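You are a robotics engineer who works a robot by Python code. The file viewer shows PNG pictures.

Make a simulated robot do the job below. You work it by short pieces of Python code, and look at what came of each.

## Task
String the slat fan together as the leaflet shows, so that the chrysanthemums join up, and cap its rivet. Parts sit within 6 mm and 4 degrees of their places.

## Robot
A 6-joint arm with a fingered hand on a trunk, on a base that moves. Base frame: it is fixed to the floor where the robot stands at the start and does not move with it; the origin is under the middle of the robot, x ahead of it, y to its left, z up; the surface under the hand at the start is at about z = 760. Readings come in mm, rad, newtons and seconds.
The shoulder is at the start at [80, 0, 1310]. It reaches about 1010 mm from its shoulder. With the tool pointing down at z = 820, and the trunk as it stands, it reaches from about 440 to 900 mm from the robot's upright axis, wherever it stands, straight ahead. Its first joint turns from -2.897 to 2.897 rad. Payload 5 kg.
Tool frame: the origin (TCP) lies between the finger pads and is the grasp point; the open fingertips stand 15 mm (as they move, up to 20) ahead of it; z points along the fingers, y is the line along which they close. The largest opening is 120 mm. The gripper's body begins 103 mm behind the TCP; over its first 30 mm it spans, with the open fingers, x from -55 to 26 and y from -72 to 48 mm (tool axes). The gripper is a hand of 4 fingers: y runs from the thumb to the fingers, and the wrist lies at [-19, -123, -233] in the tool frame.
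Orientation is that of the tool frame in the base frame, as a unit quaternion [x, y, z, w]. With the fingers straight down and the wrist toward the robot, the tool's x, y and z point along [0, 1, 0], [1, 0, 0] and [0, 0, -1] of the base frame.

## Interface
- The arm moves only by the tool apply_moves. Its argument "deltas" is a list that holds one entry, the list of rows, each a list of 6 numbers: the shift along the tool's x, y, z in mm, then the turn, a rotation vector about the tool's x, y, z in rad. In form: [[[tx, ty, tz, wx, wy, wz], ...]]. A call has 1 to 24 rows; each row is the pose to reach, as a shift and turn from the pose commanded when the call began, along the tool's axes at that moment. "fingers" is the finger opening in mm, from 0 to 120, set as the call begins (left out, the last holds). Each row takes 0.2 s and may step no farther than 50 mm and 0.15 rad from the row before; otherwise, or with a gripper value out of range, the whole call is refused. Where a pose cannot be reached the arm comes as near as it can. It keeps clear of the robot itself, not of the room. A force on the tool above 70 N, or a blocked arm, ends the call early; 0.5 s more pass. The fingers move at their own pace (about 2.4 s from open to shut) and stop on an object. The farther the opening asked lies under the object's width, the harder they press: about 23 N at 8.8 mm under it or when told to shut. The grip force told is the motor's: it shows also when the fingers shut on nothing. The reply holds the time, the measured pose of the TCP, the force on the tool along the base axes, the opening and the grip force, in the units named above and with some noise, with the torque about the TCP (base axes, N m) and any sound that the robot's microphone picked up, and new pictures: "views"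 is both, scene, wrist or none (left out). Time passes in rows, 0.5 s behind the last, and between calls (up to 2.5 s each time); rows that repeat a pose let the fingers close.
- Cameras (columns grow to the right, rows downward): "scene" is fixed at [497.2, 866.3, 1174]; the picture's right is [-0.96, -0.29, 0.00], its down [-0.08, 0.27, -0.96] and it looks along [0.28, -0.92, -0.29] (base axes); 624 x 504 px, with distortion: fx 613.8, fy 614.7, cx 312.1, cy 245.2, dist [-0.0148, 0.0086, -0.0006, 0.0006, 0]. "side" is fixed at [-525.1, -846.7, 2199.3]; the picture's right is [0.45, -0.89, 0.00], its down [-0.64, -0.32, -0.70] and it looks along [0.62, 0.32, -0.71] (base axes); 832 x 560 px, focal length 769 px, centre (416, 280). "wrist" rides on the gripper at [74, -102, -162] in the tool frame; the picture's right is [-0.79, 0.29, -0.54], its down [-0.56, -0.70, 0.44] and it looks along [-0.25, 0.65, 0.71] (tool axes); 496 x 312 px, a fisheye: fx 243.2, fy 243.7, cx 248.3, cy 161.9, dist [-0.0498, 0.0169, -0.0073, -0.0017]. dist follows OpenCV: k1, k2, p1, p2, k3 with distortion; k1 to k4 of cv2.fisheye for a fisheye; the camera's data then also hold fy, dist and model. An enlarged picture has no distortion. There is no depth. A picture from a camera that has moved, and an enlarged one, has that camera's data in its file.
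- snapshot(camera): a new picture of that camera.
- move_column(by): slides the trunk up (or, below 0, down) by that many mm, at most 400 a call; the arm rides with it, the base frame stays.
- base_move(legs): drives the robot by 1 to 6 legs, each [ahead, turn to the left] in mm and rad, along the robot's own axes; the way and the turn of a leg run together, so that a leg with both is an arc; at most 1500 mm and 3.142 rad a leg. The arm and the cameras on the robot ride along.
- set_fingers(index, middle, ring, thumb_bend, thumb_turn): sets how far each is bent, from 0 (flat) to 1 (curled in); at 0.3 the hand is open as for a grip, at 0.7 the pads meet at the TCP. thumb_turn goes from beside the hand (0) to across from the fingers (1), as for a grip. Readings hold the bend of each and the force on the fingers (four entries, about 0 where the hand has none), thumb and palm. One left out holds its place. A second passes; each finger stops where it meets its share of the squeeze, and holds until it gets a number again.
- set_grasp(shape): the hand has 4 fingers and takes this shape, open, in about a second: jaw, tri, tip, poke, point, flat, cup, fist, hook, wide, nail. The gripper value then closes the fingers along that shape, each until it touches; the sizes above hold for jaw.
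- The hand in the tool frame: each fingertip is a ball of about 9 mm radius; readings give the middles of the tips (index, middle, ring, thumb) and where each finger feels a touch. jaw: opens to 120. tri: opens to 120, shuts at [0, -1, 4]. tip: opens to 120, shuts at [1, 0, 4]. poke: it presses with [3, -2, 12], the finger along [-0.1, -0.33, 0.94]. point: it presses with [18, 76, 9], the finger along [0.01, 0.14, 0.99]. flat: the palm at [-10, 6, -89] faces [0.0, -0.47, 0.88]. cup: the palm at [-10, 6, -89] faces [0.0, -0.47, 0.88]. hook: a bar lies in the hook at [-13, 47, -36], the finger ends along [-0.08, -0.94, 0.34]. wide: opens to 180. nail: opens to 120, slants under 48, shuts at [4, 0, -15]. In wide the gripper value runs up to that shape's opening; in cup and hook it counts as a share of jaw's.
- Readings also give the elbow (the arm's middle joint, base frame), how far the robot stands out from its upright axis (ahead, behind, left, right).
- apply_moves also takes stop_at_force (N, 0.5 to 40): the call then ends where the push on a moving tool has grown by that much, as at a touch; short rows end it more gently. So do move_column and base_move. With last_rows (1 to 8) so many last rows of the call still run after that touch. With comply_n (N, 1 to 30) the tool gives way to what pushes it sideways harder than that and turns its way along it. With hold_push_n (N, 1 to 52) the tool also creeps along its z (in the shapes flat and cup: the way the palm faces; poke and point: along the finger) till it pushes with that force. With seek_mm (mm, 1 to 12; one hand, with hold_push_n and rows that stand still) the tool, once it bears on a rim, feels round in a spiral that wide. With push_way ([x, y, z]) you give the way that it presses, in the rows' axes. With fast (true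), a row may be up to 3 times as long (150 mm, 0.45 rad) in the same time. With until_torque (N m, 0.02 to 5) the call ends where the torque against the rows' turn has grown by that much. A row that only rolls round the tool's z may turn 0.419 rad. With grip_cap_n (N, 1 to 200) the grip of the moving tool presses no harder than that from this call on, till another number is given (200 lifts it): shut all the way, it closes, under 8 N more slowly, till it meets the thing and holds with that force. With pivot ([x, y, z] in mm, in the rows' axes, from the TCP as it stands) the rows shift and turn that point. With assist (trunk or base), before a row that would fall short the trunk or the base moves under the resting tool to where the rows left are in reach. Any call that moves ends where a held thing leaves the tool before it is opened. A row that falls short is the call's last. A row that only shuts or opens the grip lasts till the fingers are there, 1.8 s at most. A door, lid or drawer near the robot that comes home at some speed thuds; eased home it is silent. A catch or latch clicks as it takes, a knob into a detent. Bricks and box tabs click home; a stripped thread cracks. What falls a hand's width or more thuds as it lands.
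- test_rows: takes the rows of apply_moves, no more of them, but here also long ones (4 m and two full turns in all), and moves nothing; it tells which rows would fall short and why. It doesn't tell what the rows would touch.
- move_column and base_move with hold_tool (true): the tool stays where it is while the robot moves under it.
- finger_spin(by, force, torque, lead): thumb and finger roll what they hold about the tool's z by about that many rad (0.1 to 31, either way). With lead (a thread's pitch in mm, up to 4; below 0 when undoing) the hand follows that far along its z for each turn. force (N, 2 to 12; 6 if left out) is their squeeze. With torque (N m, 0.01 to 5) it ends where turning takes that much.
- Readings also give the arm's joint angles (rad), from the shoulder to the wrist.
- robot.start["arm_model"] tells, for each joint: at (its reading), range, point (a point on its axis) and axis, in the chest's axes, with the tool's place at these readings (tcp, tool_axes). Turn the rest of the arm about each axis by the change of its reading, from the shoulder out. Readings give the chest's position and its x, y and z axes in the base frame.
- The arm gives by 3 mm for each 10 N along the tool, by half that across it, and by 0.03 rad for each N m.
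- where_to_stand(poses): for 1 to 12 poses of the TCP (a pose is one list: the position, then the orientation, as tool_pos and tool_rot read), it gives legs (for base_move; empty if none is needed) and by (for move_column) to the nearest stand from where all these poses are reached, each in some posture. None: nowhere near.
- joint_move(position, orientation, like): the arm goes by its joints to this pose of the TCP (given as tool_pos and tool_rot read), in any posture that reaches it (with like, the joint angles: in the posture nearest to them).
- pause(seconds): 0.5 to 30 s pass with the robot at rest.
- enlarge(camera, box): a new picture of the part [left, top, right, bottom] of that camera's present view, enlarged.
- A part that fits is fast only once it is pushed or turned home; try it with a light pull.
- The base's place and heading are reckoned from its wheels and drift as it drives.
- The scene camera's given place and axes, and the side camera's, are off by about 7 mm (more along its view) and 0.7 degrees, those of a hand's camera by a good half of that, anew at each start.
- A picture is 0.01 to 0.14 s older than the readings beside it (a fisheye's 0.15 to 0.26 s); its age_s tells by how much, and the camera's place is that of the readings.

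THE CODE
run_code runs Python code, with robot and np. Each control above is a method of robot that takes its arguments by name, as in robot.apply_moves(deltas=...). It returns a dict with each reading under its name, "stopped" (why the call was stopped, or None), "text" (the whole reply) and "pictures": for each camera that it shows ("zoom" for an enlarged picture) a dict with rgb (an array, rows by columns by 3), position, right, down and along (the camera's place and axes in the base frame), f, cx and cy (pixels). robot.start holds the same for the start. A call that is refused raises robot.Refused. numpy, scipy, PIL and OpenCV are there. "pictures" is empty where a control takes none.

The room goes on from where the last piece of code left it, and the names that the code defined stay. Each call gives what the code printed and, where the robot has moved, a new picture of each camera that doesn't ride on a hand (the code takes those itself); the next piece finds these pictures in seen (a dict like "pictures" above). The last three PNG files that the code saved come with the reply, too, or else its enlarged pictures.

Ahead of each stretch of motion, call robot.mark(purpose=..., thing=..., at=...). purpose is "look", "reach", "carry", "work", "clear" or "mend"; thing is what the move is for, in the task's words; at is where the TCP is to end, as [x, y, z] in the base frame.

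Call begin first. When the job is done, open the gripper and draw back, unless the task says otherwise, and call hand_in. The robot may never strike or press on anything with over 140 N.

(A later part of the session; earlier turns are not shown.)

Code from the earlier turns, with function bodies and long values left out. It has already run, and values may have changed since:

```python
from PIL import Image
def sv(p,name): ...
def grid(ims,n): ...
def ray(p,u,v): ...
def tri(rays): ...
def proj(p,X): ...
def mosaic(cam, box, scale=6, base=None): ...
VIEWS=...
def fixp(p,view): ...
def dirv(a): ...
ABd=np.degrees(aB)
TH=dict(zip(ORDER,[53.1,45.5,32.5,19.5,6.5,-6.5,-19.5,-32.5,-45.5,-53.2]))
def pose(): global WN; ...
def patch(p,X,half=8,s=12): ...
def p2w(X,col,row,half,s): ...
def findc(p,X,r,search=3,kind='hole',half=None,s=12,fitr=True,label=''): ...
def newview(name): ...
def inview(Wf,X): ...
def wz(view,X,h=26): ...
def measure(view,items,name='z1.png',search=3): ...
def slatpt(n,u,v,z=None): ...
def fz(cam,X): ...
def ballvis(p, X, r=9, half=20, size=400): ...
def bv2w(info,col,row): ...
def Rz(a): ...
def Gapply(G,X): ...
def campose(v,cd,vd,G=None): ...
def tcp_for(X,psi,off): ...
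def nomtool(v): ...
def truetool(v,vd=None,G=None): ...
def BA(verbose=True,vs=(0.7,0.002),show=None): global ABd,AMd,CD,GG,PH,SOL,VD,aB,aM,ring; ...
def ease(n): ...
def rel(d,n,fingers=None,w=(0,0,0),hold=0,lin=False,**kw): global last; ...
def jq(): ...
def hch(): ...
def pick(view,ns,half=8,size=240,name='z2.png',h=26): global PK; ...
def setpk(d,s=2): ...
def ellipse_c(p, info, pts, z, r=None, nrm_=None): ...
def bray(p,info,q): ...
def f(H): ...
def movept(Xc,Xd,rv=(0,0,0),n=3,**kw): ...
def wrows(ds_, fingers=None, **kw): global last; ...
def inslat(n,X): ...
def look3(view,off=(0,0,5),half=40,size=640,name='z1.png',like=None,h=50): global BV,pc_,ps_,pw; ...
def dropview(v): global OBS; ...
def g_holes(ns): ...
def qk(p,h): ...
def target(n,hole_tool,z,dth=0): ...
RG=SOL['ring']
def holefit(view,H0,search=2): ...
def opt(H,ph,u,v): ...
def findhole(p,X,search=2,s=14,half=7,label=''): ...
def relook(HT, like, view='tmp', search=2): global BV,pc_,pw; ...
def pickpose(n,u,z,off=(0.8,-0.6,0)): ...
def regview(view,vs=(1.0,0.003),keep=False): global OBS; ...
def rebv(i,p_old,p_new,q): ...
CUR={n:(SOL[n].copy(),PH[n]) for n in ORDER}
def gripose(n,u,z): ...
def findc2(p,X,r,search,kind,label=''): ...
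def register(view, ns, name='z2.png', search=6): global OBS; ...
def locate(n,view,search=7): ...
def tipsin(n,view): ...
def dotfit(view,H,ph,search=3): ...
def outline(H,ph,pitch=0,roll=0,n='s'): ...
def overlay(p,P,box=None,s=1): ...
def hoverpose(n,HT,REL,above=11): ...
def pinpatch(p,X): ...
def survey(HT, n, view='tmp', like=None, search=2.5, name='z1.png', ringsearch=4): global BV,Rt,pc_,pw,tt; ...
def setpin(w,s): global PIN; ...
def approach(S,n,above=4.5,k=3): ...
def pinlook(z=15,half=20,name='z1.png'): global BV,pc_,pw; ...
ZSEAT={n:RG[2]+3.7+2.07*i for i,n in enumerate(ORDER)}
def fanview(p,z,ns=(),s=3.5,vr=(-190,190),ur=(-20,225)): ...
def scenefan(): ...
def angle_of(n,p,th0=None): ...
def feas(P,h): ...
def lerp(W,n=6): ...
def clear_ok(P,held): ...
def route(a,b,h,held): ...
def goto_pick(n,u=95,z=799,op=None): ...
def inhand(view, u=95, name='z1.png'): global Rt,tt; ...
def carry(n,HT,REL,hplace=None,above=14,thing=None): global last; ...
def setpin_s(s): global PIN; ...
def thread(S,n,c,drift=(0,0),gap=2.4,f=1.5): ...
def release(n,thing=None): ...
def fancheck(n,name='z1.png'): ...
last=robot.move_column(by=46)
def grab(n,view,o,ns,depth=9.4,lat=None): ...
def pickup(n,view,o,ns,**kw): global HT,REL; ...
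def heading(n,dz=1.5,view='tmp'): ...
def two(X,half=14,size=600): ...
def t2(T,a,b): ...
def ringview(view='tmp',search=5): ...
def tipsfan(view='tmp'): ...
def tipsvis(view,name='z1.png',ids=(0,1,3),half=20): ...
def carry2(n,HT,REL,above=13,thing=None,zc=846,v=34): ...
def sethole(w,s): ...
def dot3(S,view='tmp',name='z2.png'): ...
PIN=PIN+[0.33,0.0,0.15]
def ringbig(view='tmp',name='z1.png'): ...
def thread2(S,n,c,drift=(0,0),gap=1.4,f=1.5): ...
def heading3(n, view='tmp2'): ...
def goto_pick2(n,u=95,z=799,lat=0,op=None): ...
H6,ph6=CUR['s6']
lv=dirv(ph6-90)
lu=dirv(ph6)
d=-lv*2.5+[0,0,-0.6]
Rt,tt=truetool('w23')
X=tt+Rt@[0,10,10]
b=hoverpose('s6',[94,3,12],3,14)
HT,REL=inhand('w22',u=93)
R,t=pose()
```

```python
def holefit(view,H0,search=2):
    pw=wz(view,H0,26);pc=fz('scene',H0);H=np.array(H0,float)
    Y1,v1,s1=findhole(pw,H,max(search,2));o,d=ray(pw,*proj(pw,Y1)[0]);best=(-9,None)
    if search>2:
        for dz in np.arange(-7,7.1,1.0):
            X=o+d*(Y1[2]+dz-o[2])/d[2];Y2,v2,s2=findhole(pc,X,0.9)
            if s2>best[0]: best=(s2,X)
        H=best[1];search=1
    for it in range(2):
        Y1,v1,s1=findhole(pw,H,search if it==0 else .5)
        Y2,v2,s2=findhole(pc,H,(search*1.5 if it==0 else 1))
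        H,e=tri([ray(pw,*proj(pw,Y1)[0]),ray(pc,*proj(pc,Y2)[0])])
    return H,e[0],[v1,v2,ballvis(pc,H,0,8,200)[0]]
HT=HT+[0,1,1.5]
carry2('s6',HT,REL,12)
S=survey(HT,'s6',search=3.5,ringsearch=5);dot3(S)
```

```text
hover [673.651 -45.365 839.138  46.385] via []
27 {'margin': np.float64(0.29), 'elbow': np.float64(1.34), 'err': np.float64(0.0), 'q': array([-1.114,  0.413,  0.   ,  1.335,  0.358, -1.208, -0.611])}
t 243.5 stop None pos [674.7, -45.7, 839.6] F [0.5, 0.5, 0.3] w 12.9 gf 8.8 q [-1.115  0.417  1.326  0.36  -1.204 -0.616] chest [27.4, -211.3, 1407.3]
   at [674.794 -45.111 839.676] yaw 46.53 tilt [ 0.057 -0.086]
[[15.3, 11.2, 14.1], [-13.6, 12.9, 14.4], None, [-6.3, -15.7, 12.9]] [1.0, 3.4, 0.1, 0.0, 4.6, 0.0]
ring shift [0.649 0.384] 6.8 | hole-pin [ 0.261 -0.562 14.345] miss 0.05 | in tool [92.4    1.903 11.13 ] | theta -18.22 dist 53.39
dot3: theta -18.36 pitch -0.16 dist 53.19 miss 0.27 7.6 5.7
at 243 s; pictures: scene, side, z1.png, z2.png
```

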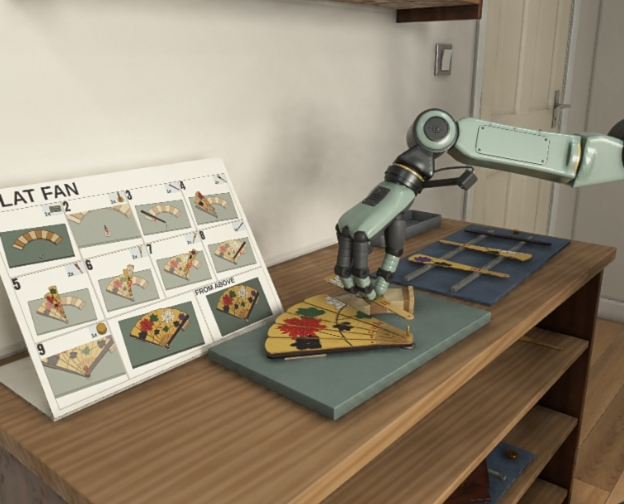

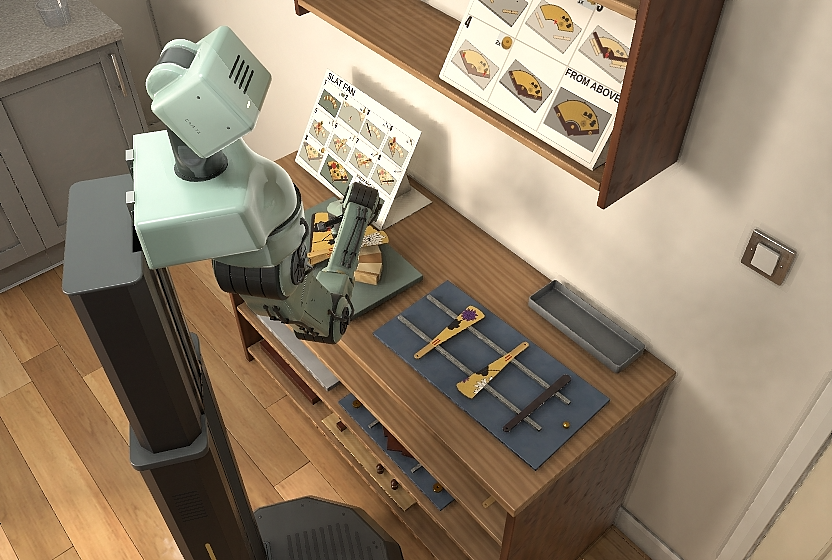

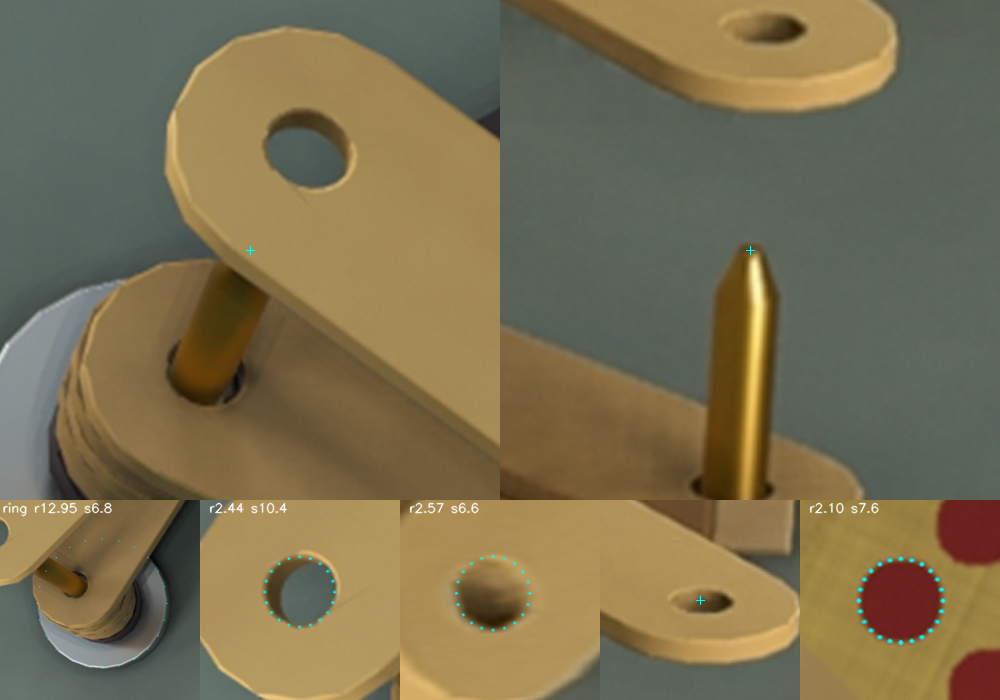

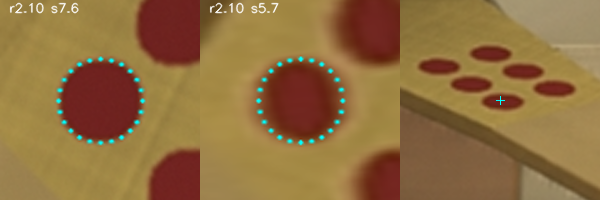

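```python
c=np.array([-0.2,0.3,0]);dz=S['H'][2]-PIN[2]-4.0
wrows([c*.3+[0,0,-dz*.25],c*.8+[0,0,-dz*.7],c+[0,0,-dz]],stop_at_force=1.5)
S=survey(S['HT'],'s6',search=2.5);dot3(S)
```

```text
t 244.6 stop None pos [675.2, -44.1, 828.7] F [0.0, 0.2, 0.1] w 12.9 gf 9.3 q [-1.117  0.415  1.302  0.361 -1.176 -0.623] chest [27.7, -211.1, 1407.3]
   at [674.51  -44.277 829.831] moved [-0.284  0.834 -9.845] yaw 46.30 tilt [ 0.17  -0.069] None [1.0, 3.4, 0.0, 0.0, 4.5, 0.0]
ring shift [-0.071 -1.147] 6.5 | hole-pin [-0.154 -0.552  3.564] miss 0.01 | in tool [92.487  2.42  11.956] | theta -18.47 dist 53.63
dot3: theta -18.43 pitch -0.20 dist 53.60 miss 0.09 7.4 5.9
at 245 s; pictures: scene, side, z1.png, z2.png
```

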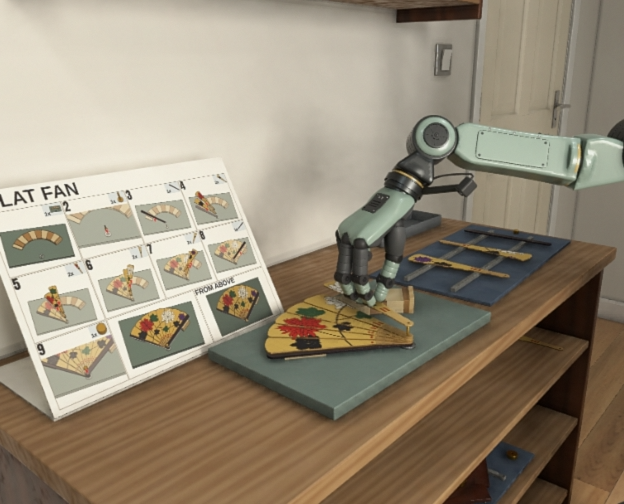

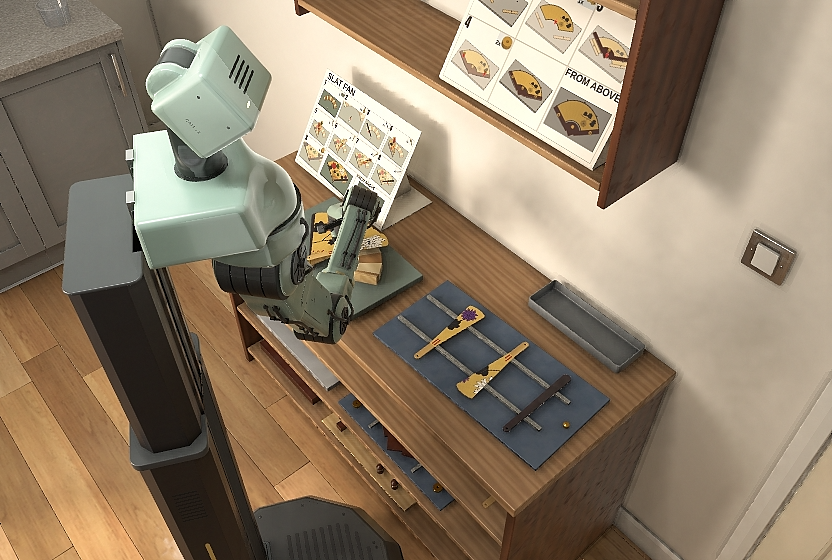

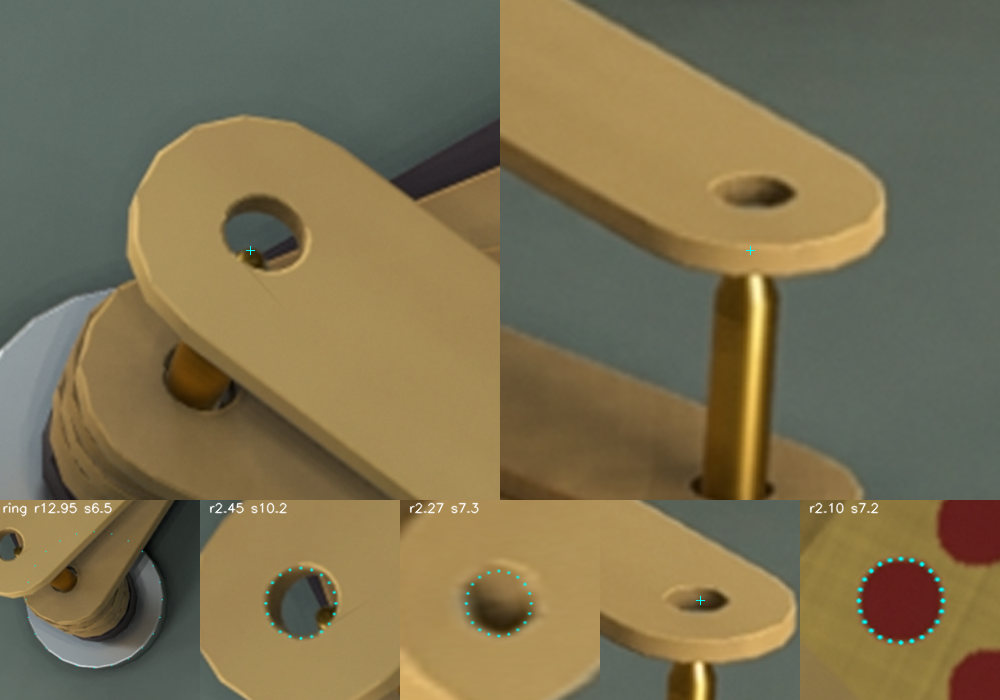

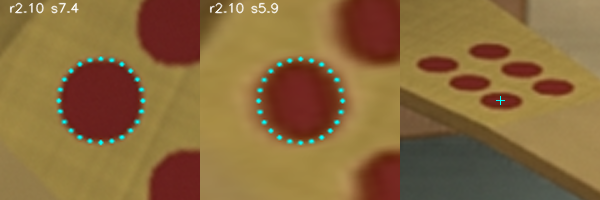

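```python
thread2(S,'s6',(0,0.1),(0,0),gap=2.6)
heading3('s6')
```

```text
t 246.1 stop None pos [673.9, -44.6, 814.1] F [0.4, -0.2, -1.1] w 12.9 gf 8.9 q [-1.117  0.414  1.262  0.367 -1.138 -0.639] chest [27.6, -211.1, 1407.3]
   at [674.453 -44.57  814.511] moved [ -0.056  -0.293 -15.32 ] yaw 46.43 tilt [ 0.134 -0.169] None [1.0, 3.5, 0.0, 0.0, 4.5, 0.1]
[[14.9, 11.0, 13.6], [-12.4, 12.4, 14.2], None, [-5.9, -15.6, 12.7]]
expected hole-pin [ -0.592  -0.054 -11.83 ] ring score 6.3
heading -19.10 (want -18.6) dot over seat 3.02 dist 53.04 miss 0.02 7.6 6.0
at 246 s; pictures: scene, side, z1.png, z2.png
```

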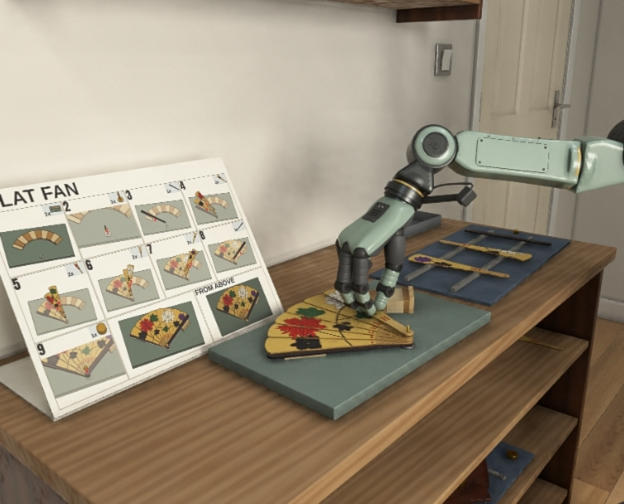

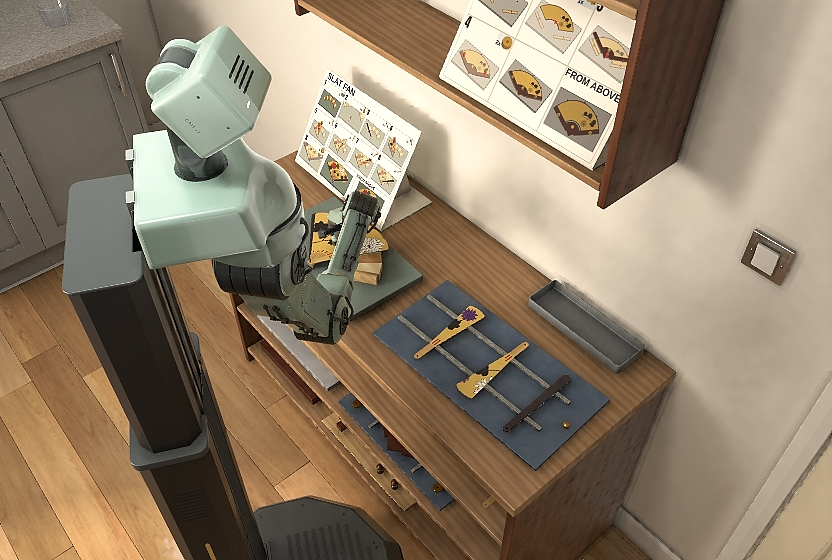

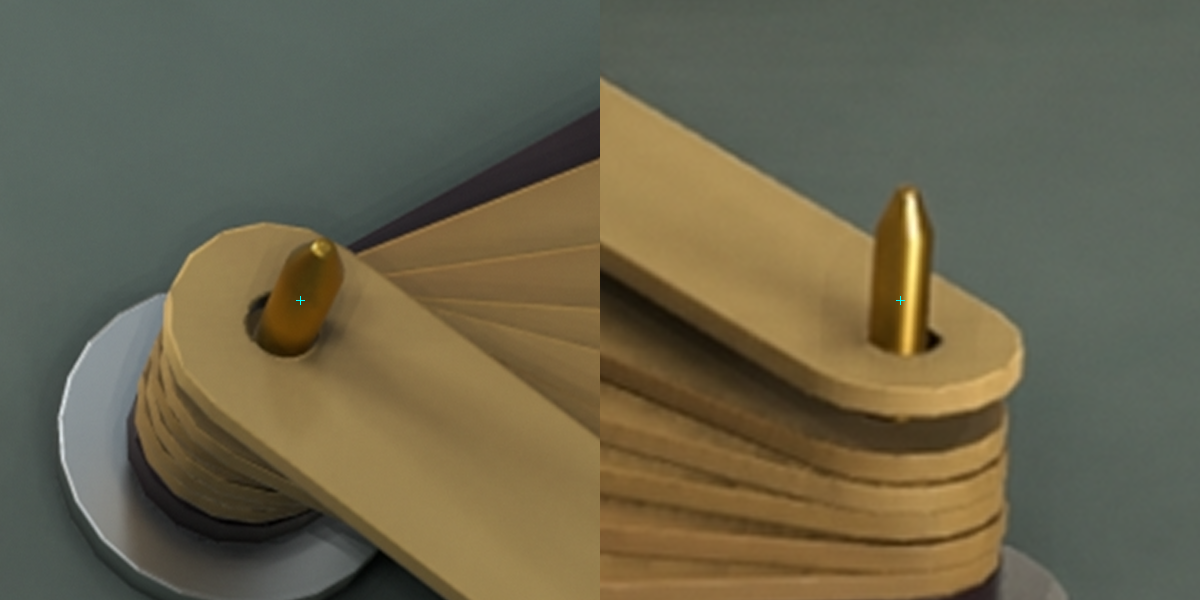

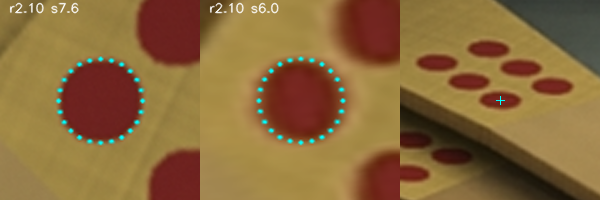

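```python
def swing(n,deg,dz=0):
    R,t=pose();Hn=t+R@S['HT'];movept(Hn,Hn+[0,0,dz],(0,0,np.radians(deg)),1,hold=0)
swing('s6',0.55,-0.4)
pinlook(z=ZSEAT['s6']-RG[2]+6,name='z1.png');heading3('s6')
```

```text
t 246.8 stop None pos [674.2, -44.5, 813.9] F [0.4, -0.3, -0.6] w 12.9 gf 8.4 q [-1.117  0.415  1.257  0.372 -1.14  -0.649] chest [27.7, -211.1, 1407.3]
   at [674.124 -43.686 813.358] yaw 46.97 tilt [ 0.097 -0.096]
expected hole-pin [ -0.646  -0.258 -12.857] ring score 6.1
heading -19.05 (want -18.6) dot over seat 2.36 dist 53.04 miss 0.00 7.5 5.9
at 247 s; pictures: scene, side, z1.png, z2.png
```

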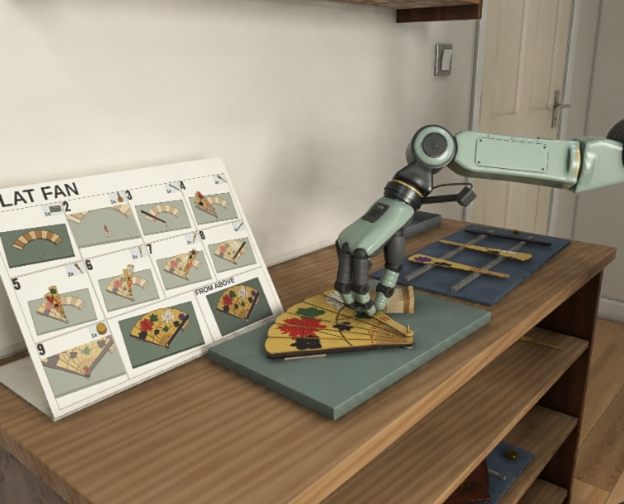

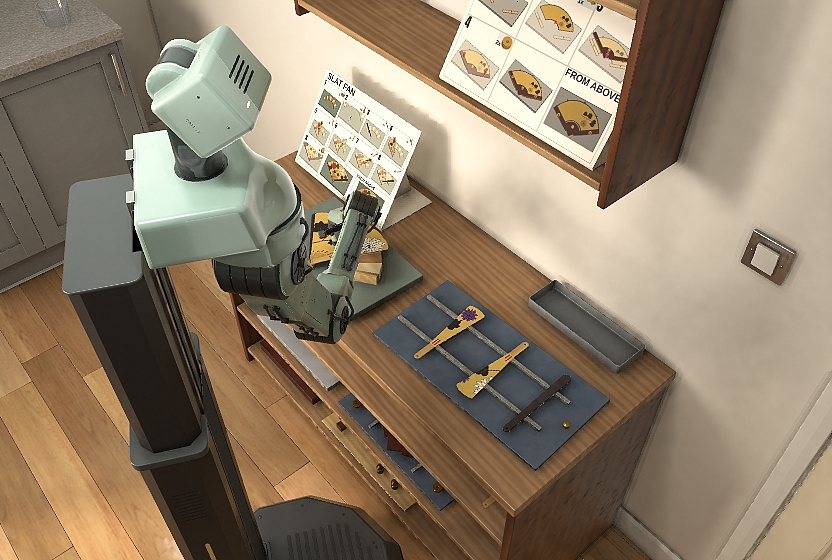

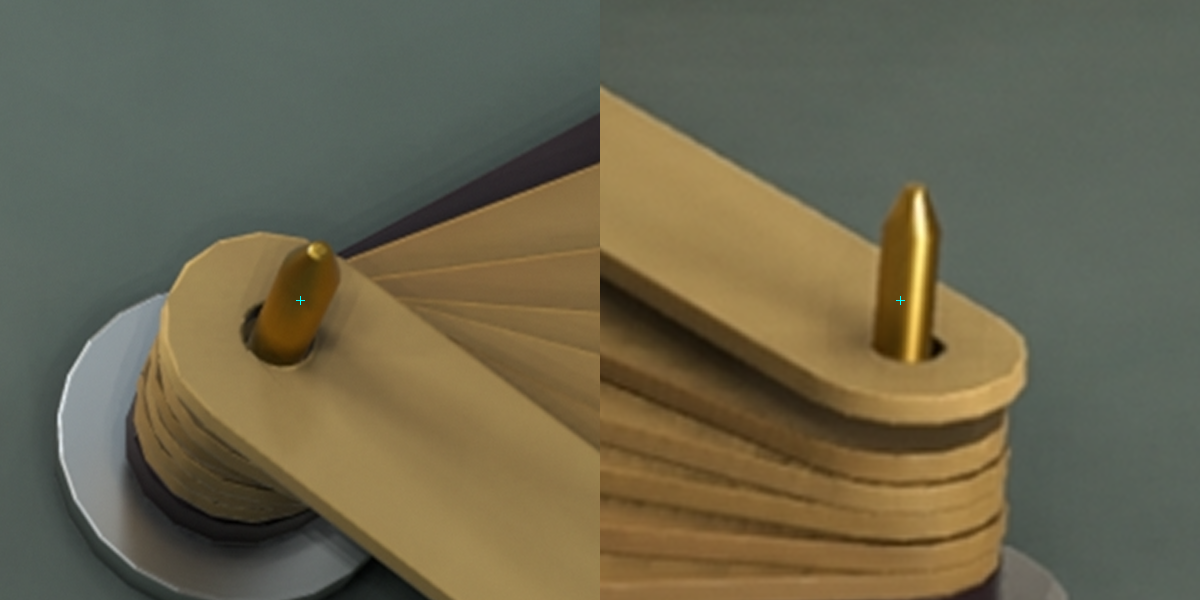

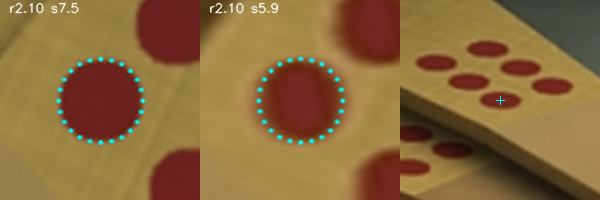

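```python
release('s6')
pinlook(z=ZSEAT['s6']-RG[2]+6,name='z3.png');heading3('s6')
Hc=np.r_[RG[:2],ZSEAT['s6']];ph=ABd+TH['s6']
PS_=fixp(mosaic('side',[300,200,420,300],scale=6),'side')
Image.fromarray(np.vstack([fanview(scenefan(),ZSEAT['s6'],['s6'],3.0),fanview(PS_,ZSEAT['s6'],['s6'],3.0)])).save('z1.png')
```

```text
t 248.4 stop None pos [675.1, -45.8, 813.5] F [-1.0, -0.5, -0.1] w 28.9 gf 0.1 q [-1.117  0.417  1.255  0.374 -1.138 -0.651] chest [27.6, -211.1, 1407.3]
   at [674.27  -43.558 813.197] moved [ 0.146  0.128 -0.16 ] yaw 46.98 tilt [ 0.115 -0.093] [-0.15, 0.01, 0.0] [0.1, 0.0, 0.0, 0.0, 0.0, 0.0]
[[10.3, 23.0, 4.6], [-10.7, 22.9, 3.9], [-32.7, -8.2, -65.1], [-0.1, -24.3, 3.1]] None
expected hole-pin [ -0.447  -0.189 -13.035] ring score 6.5
heading -18.81 (want -18.6) dot over seat 0.24 dist 53.54 miss 0.01 7.7 6.0
at 248 s; pictures: scene, side, z3.png, z2.png, z1.png
```

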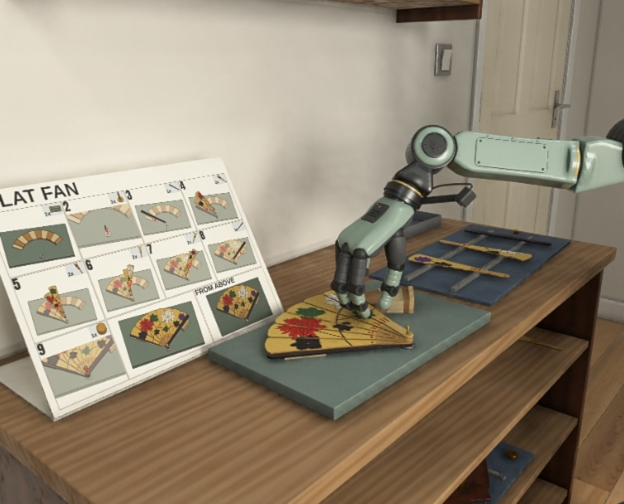

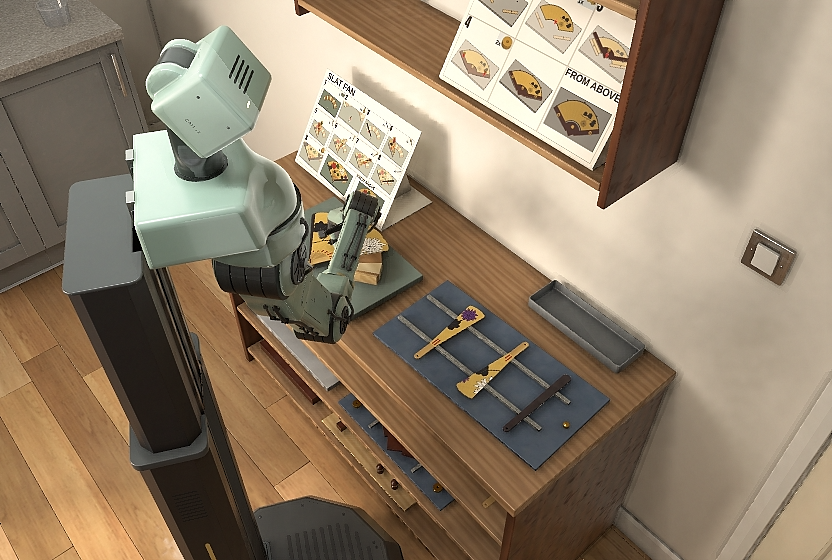

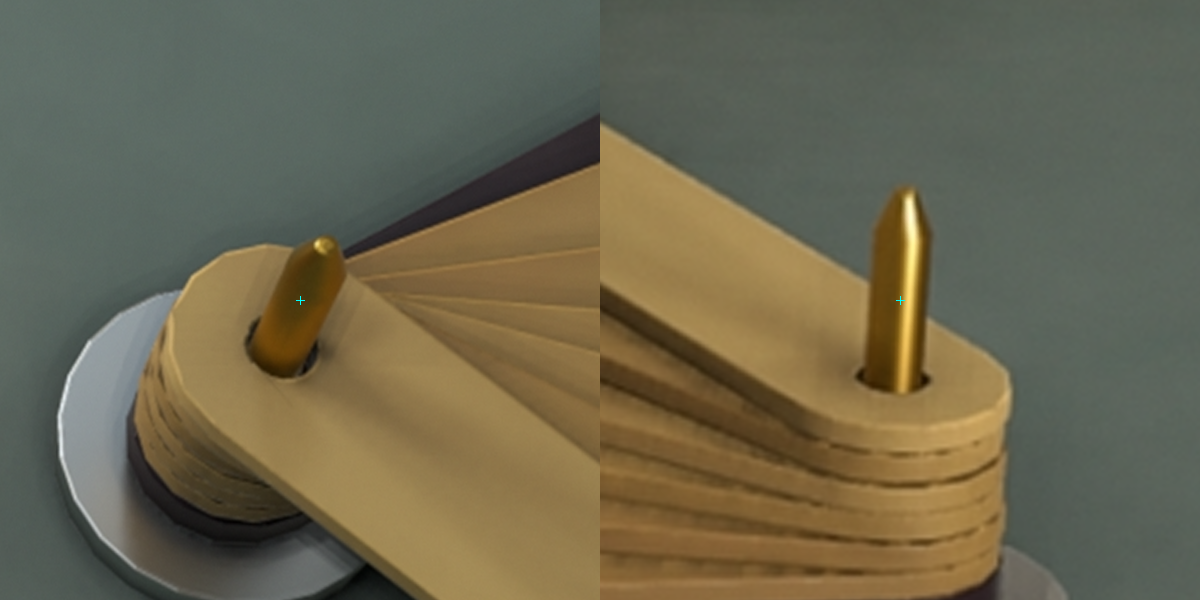

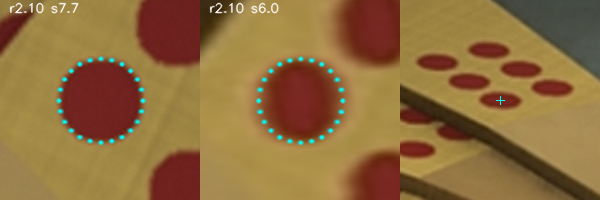

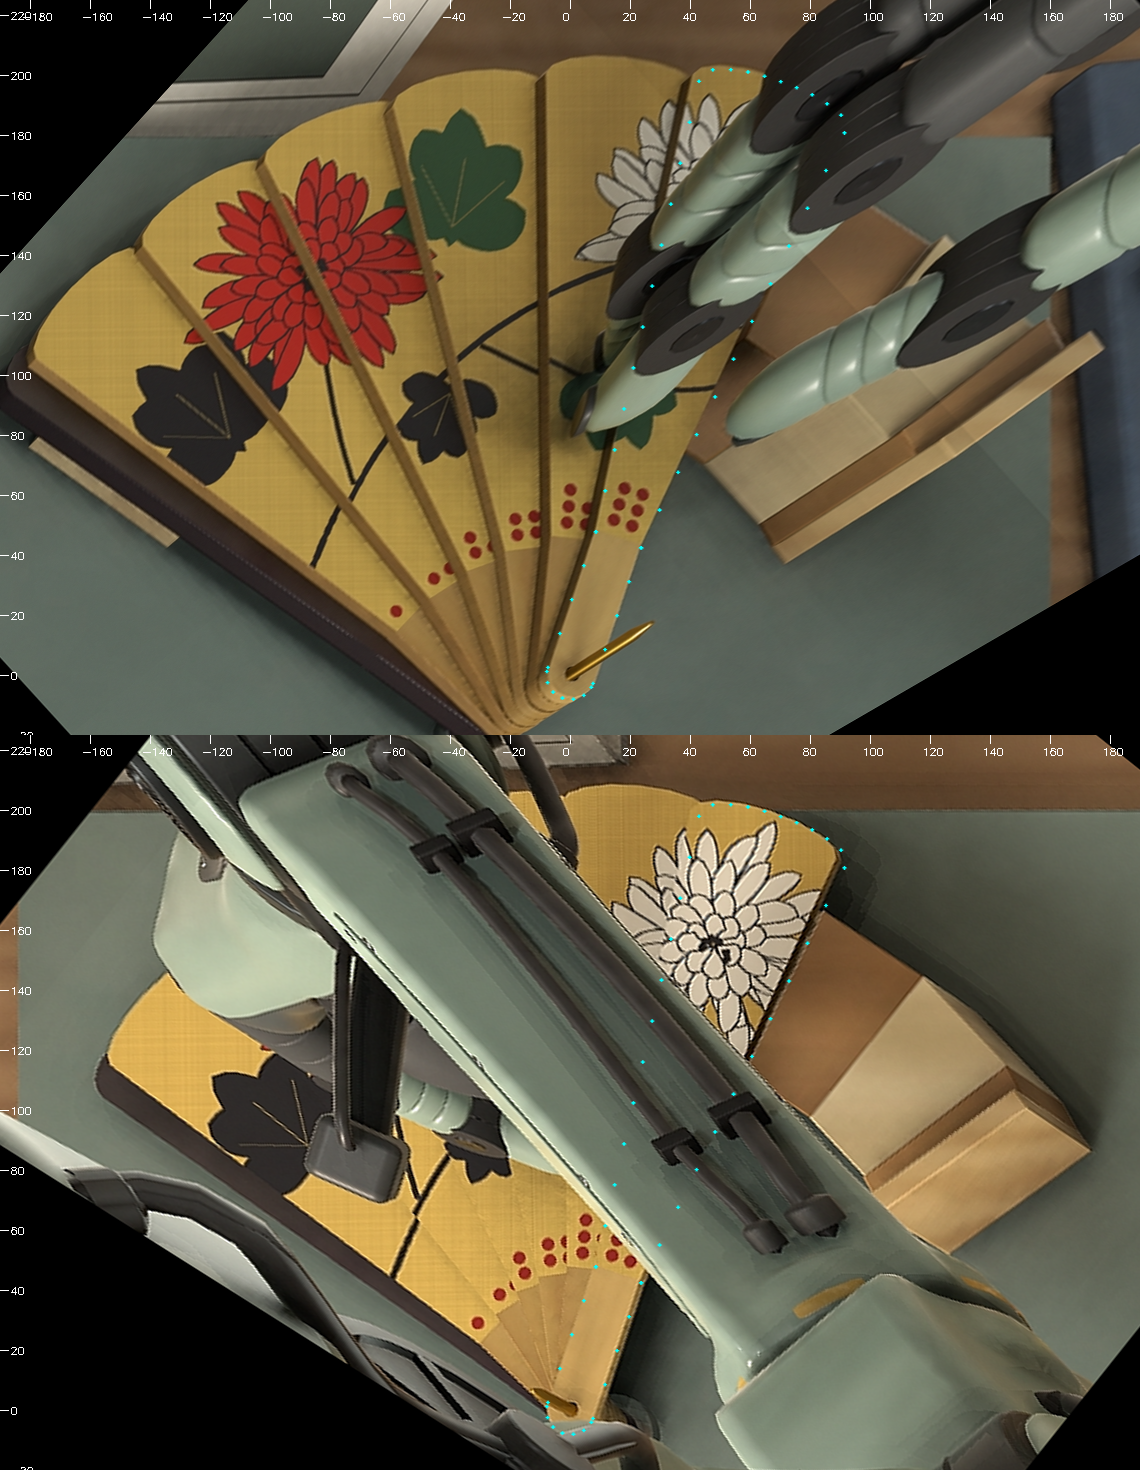

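```python
vs=locate('s7','side',4)
goto_pick2('s7',u=94,z=798)
fancheck('s6','z3.png')
register('w24',['s7']);o=tipsin('s7','w24');tipsvis('w24')
```

```text
s7 moved [-0.002 -0.011  0.   ] turn -0.00 dist 52.91 14.7 9.6 ok
via []
24 {'margin': np.float64(0.27), 'elbow': np.float64(1.28), 'err': np.float64(0.0), 'q': array([-0.578,  0.249,  0.   ,  1.461, -0.652, -1.716,  1.532])}
t 254.3 stop None pos [511.4, -534.9, 796.9] F [1.1, -0.2, 0.5] w 28.9 gf 0.0 q [-0.581  0.251  1.456 -0.649 -1.717  1.531] chest [27.4, -211.3, 1407.3]
   at [ 508.72  -536.76   796.759] yaw -110.45 tilt [-0.215  0.185]
w24 reg [ 1.681 -1.925  0.722 -3.269 -2.115  1.404] res max 0.2
w24 reg [ 2.14   0.644  6.447 -0.473 -1.396  1.719] res max 1.0
tips u,v,z [[82.0, -21.0, 19.5], [102.9, -22.1, 20.3], [95.0, 25.7, 21.2]] beyond edge [ 9.   7.7 12.2] yaw rel 3.2 tcp z over top 24.2
at 254 s; pictures: scene, side, z3.png, z2.png, z1.png
```

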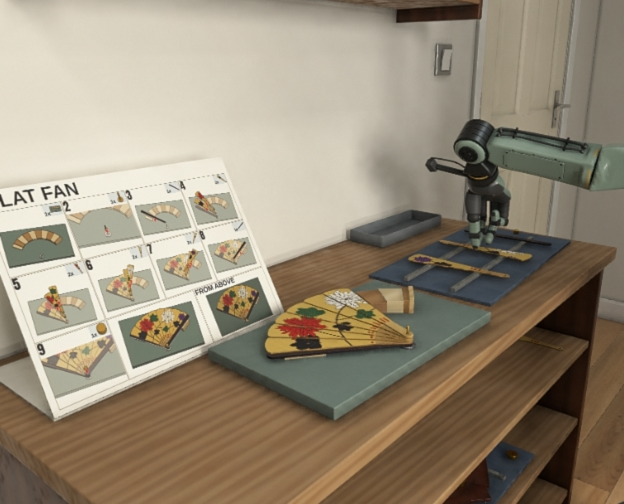

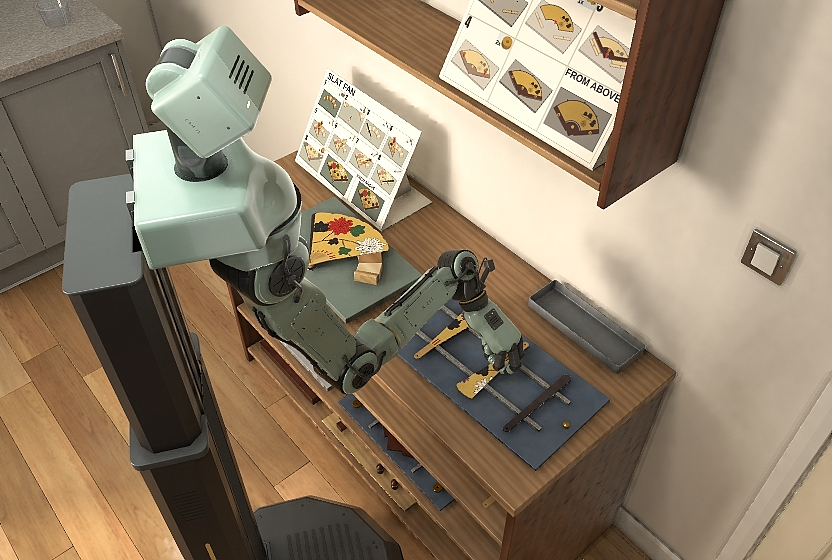

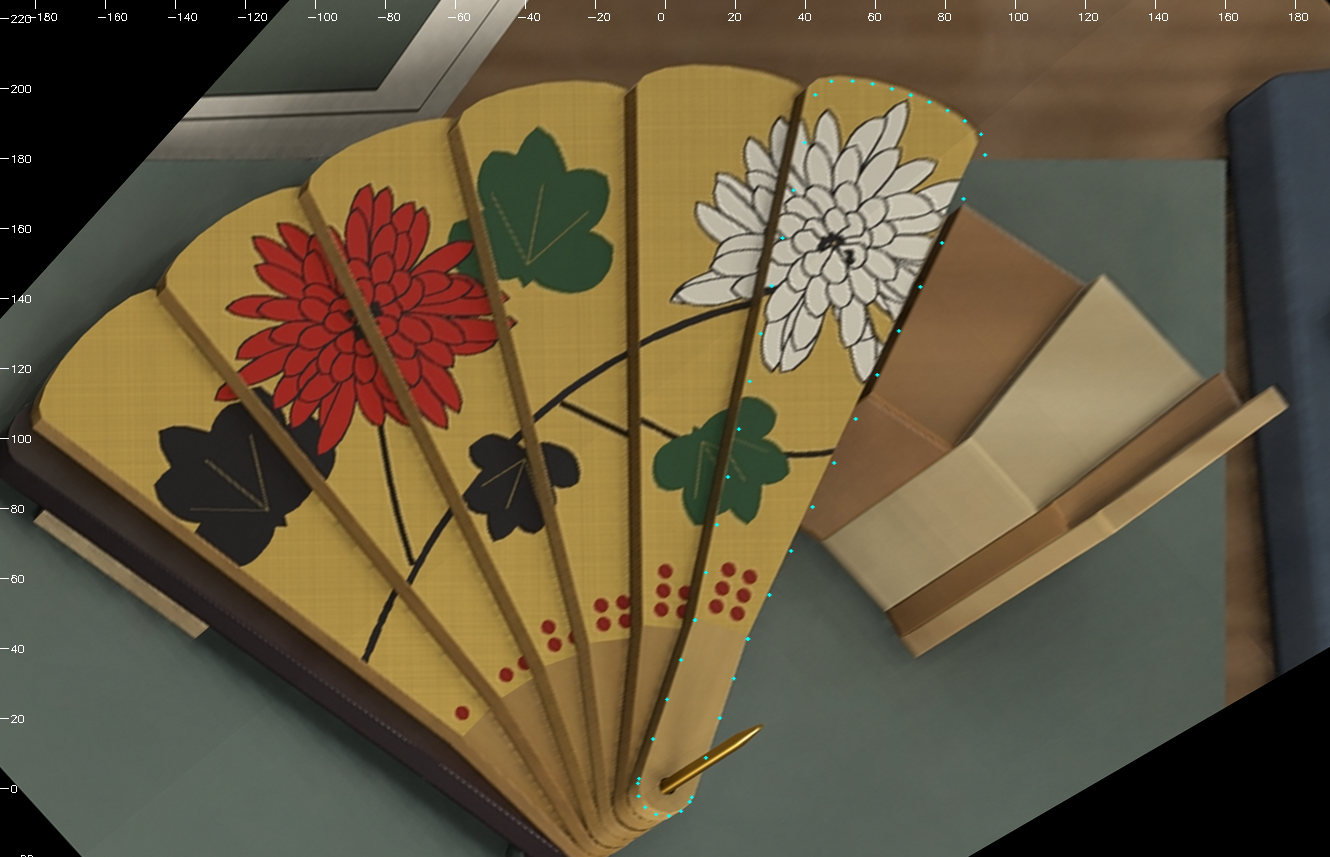

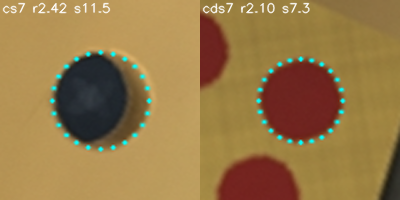

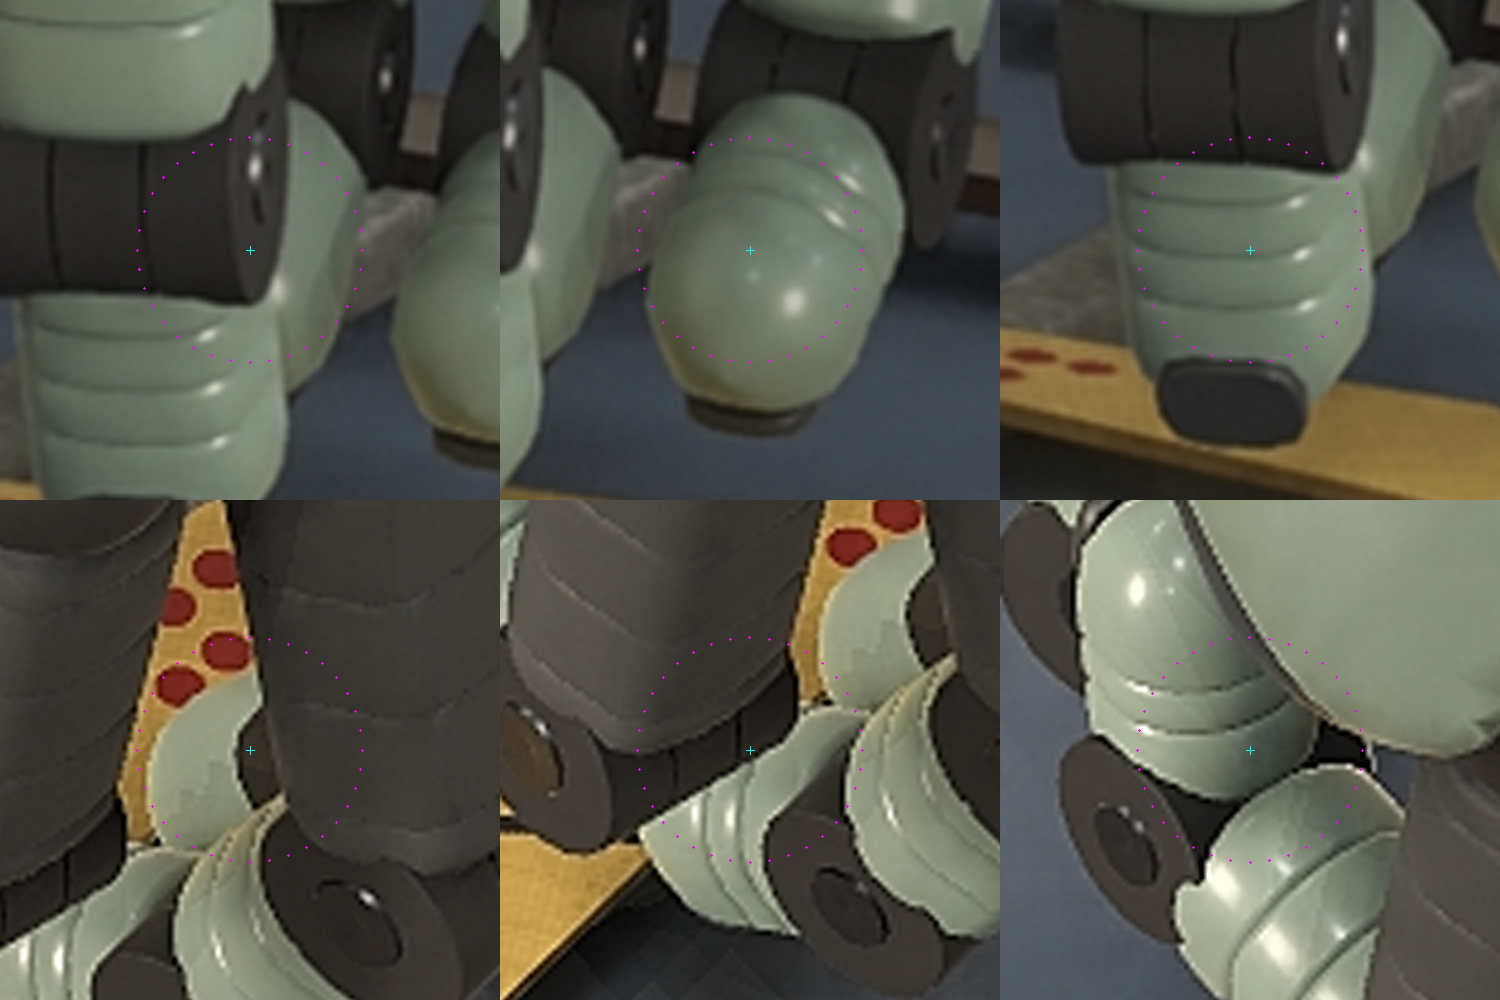

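```python
def tipshow(view,i=1,name='z1.png',half=16):
    global TP
    Rt,tt=truetool(view);X=tt+Rt@np.array(last['fingertips'][i]);p=fz('scene',X);b=ballvis(p,X,9,half,640);TP=(p,b[1],i)
    Image.fromarray(b[0]).save(name)
def tipfix(view,n,px):
    p,info,i=TP;o_,d_=bray(p,info,px)
    Rt,tt=truetool(view);X=tt+Rt@np.array(last['fingertips'][i])
    C=VIEWS[view]['t']+VD[view][:3];L=opt(*CUR[n],26,0);e=(L-C)/np.linalg.norm(L-C)
    a=np.cross(d_,np.cross([0,0,1.],d_));a/=np.linalg.norm(a)
    s=((o_-X)@a)/(e@a);VD[view][:3]+=s*e;print('slid',s,'reg',VD[view][:3],'side miss',(o_-X-s*e)@np.cross(a,d_))
Rt,tt=truetool('w24');X=tt+Rt@np.array(last['fingertips'][1]);p=fz('scene',X);TP=(p,ballvis(p,X,9,20,500)[1],1)
tipfix('w24','s7',(257,299));o=tipsin('s7','w24');tipshow('w24')
```

```text
slid 5.418095462846598 reg [ 1.025 -1.834  1.759] side miss 0.1893656298773515
tips u,v,z [[82.0, -23.7, 14.9], [103.0, -24.8, 15.6], [95.1, 22.9, 16.5]] beyond edge [11.8 10.4  9.5] yaw rel 3.2 tcp z over top 19.5
at 254 s; pictures: z1.png
```

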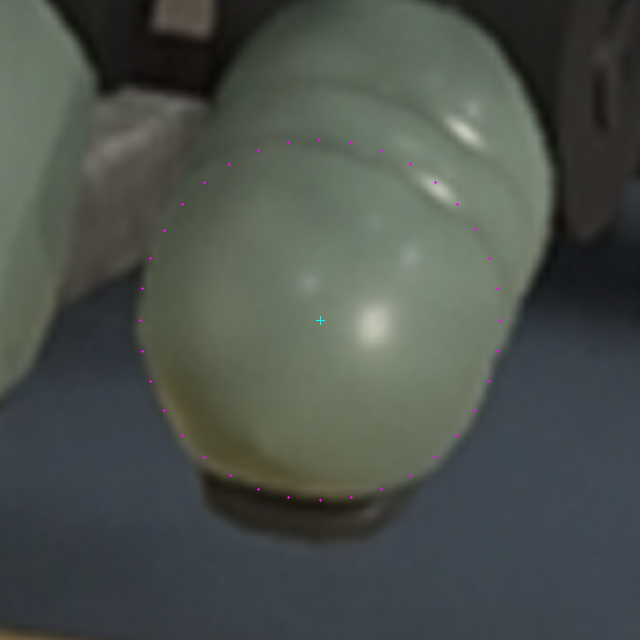

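```python
def sink(n,view,o,depth=9.3,lat=None):
    H,ph_=CUR[n];Rt,tt=truetool(view)
    hw=8+(o[:,0]-48)*0.1158;b=np.abs(o[:,1])-hw
    d=(((b[0]+b[1])/2-b[2])/2 if lat is None else lat)*dirv(ph_-90);dz=tt[2]-H[2]-depth
    wrows([d*.8+[0,0,-dz*.3],d+[0,0,-dz*.65],d+[0,0,-dz*.9],d+[0,0,-dz]],stop_at_force=4);print(last.get('touch'))
sink('s7','w24',o,depth=9.6)
register('w25',['s7']);o=tipsin('s7','w25');tipshow('w25')
```

```text
t 255.4 stop None pos [512.5, -537.0, 785.8] F [-0.2, -0.5, -0.2] w 28.9 gf 0.0 q [-0.583  0.251  1.421 -0.649 -1.691  1.552] chest [27.4, -211.2, 1407.3]
   at [ 509.304 -537.15   787.003] moved [ 0.585 -0.389 -9.756] yaw -110.36 tilt [-0.296  0.106] None [0.0, 0.0, 0.1, 0.1, 0.0, 0.0]
None
w25 reg [ 1.758 -0.16  -0.024 -0.221 -2.14   1.284] res max 0.1
w25 reg [ 1.811  0.15   0.404 -0.338 -2.782  0.018] res max 0.4
tips u,v,z [[81.4, -21.5, 3.6], [102.3, -22.5, 4.4], [94.4, 25.2, 5.2]] beyond edge [ 9.6  8.3 11.8] yaw rel 3.2 tcp z over top 8.3
at 255 s; pictures: scene, side, z2.png, z1.png
```

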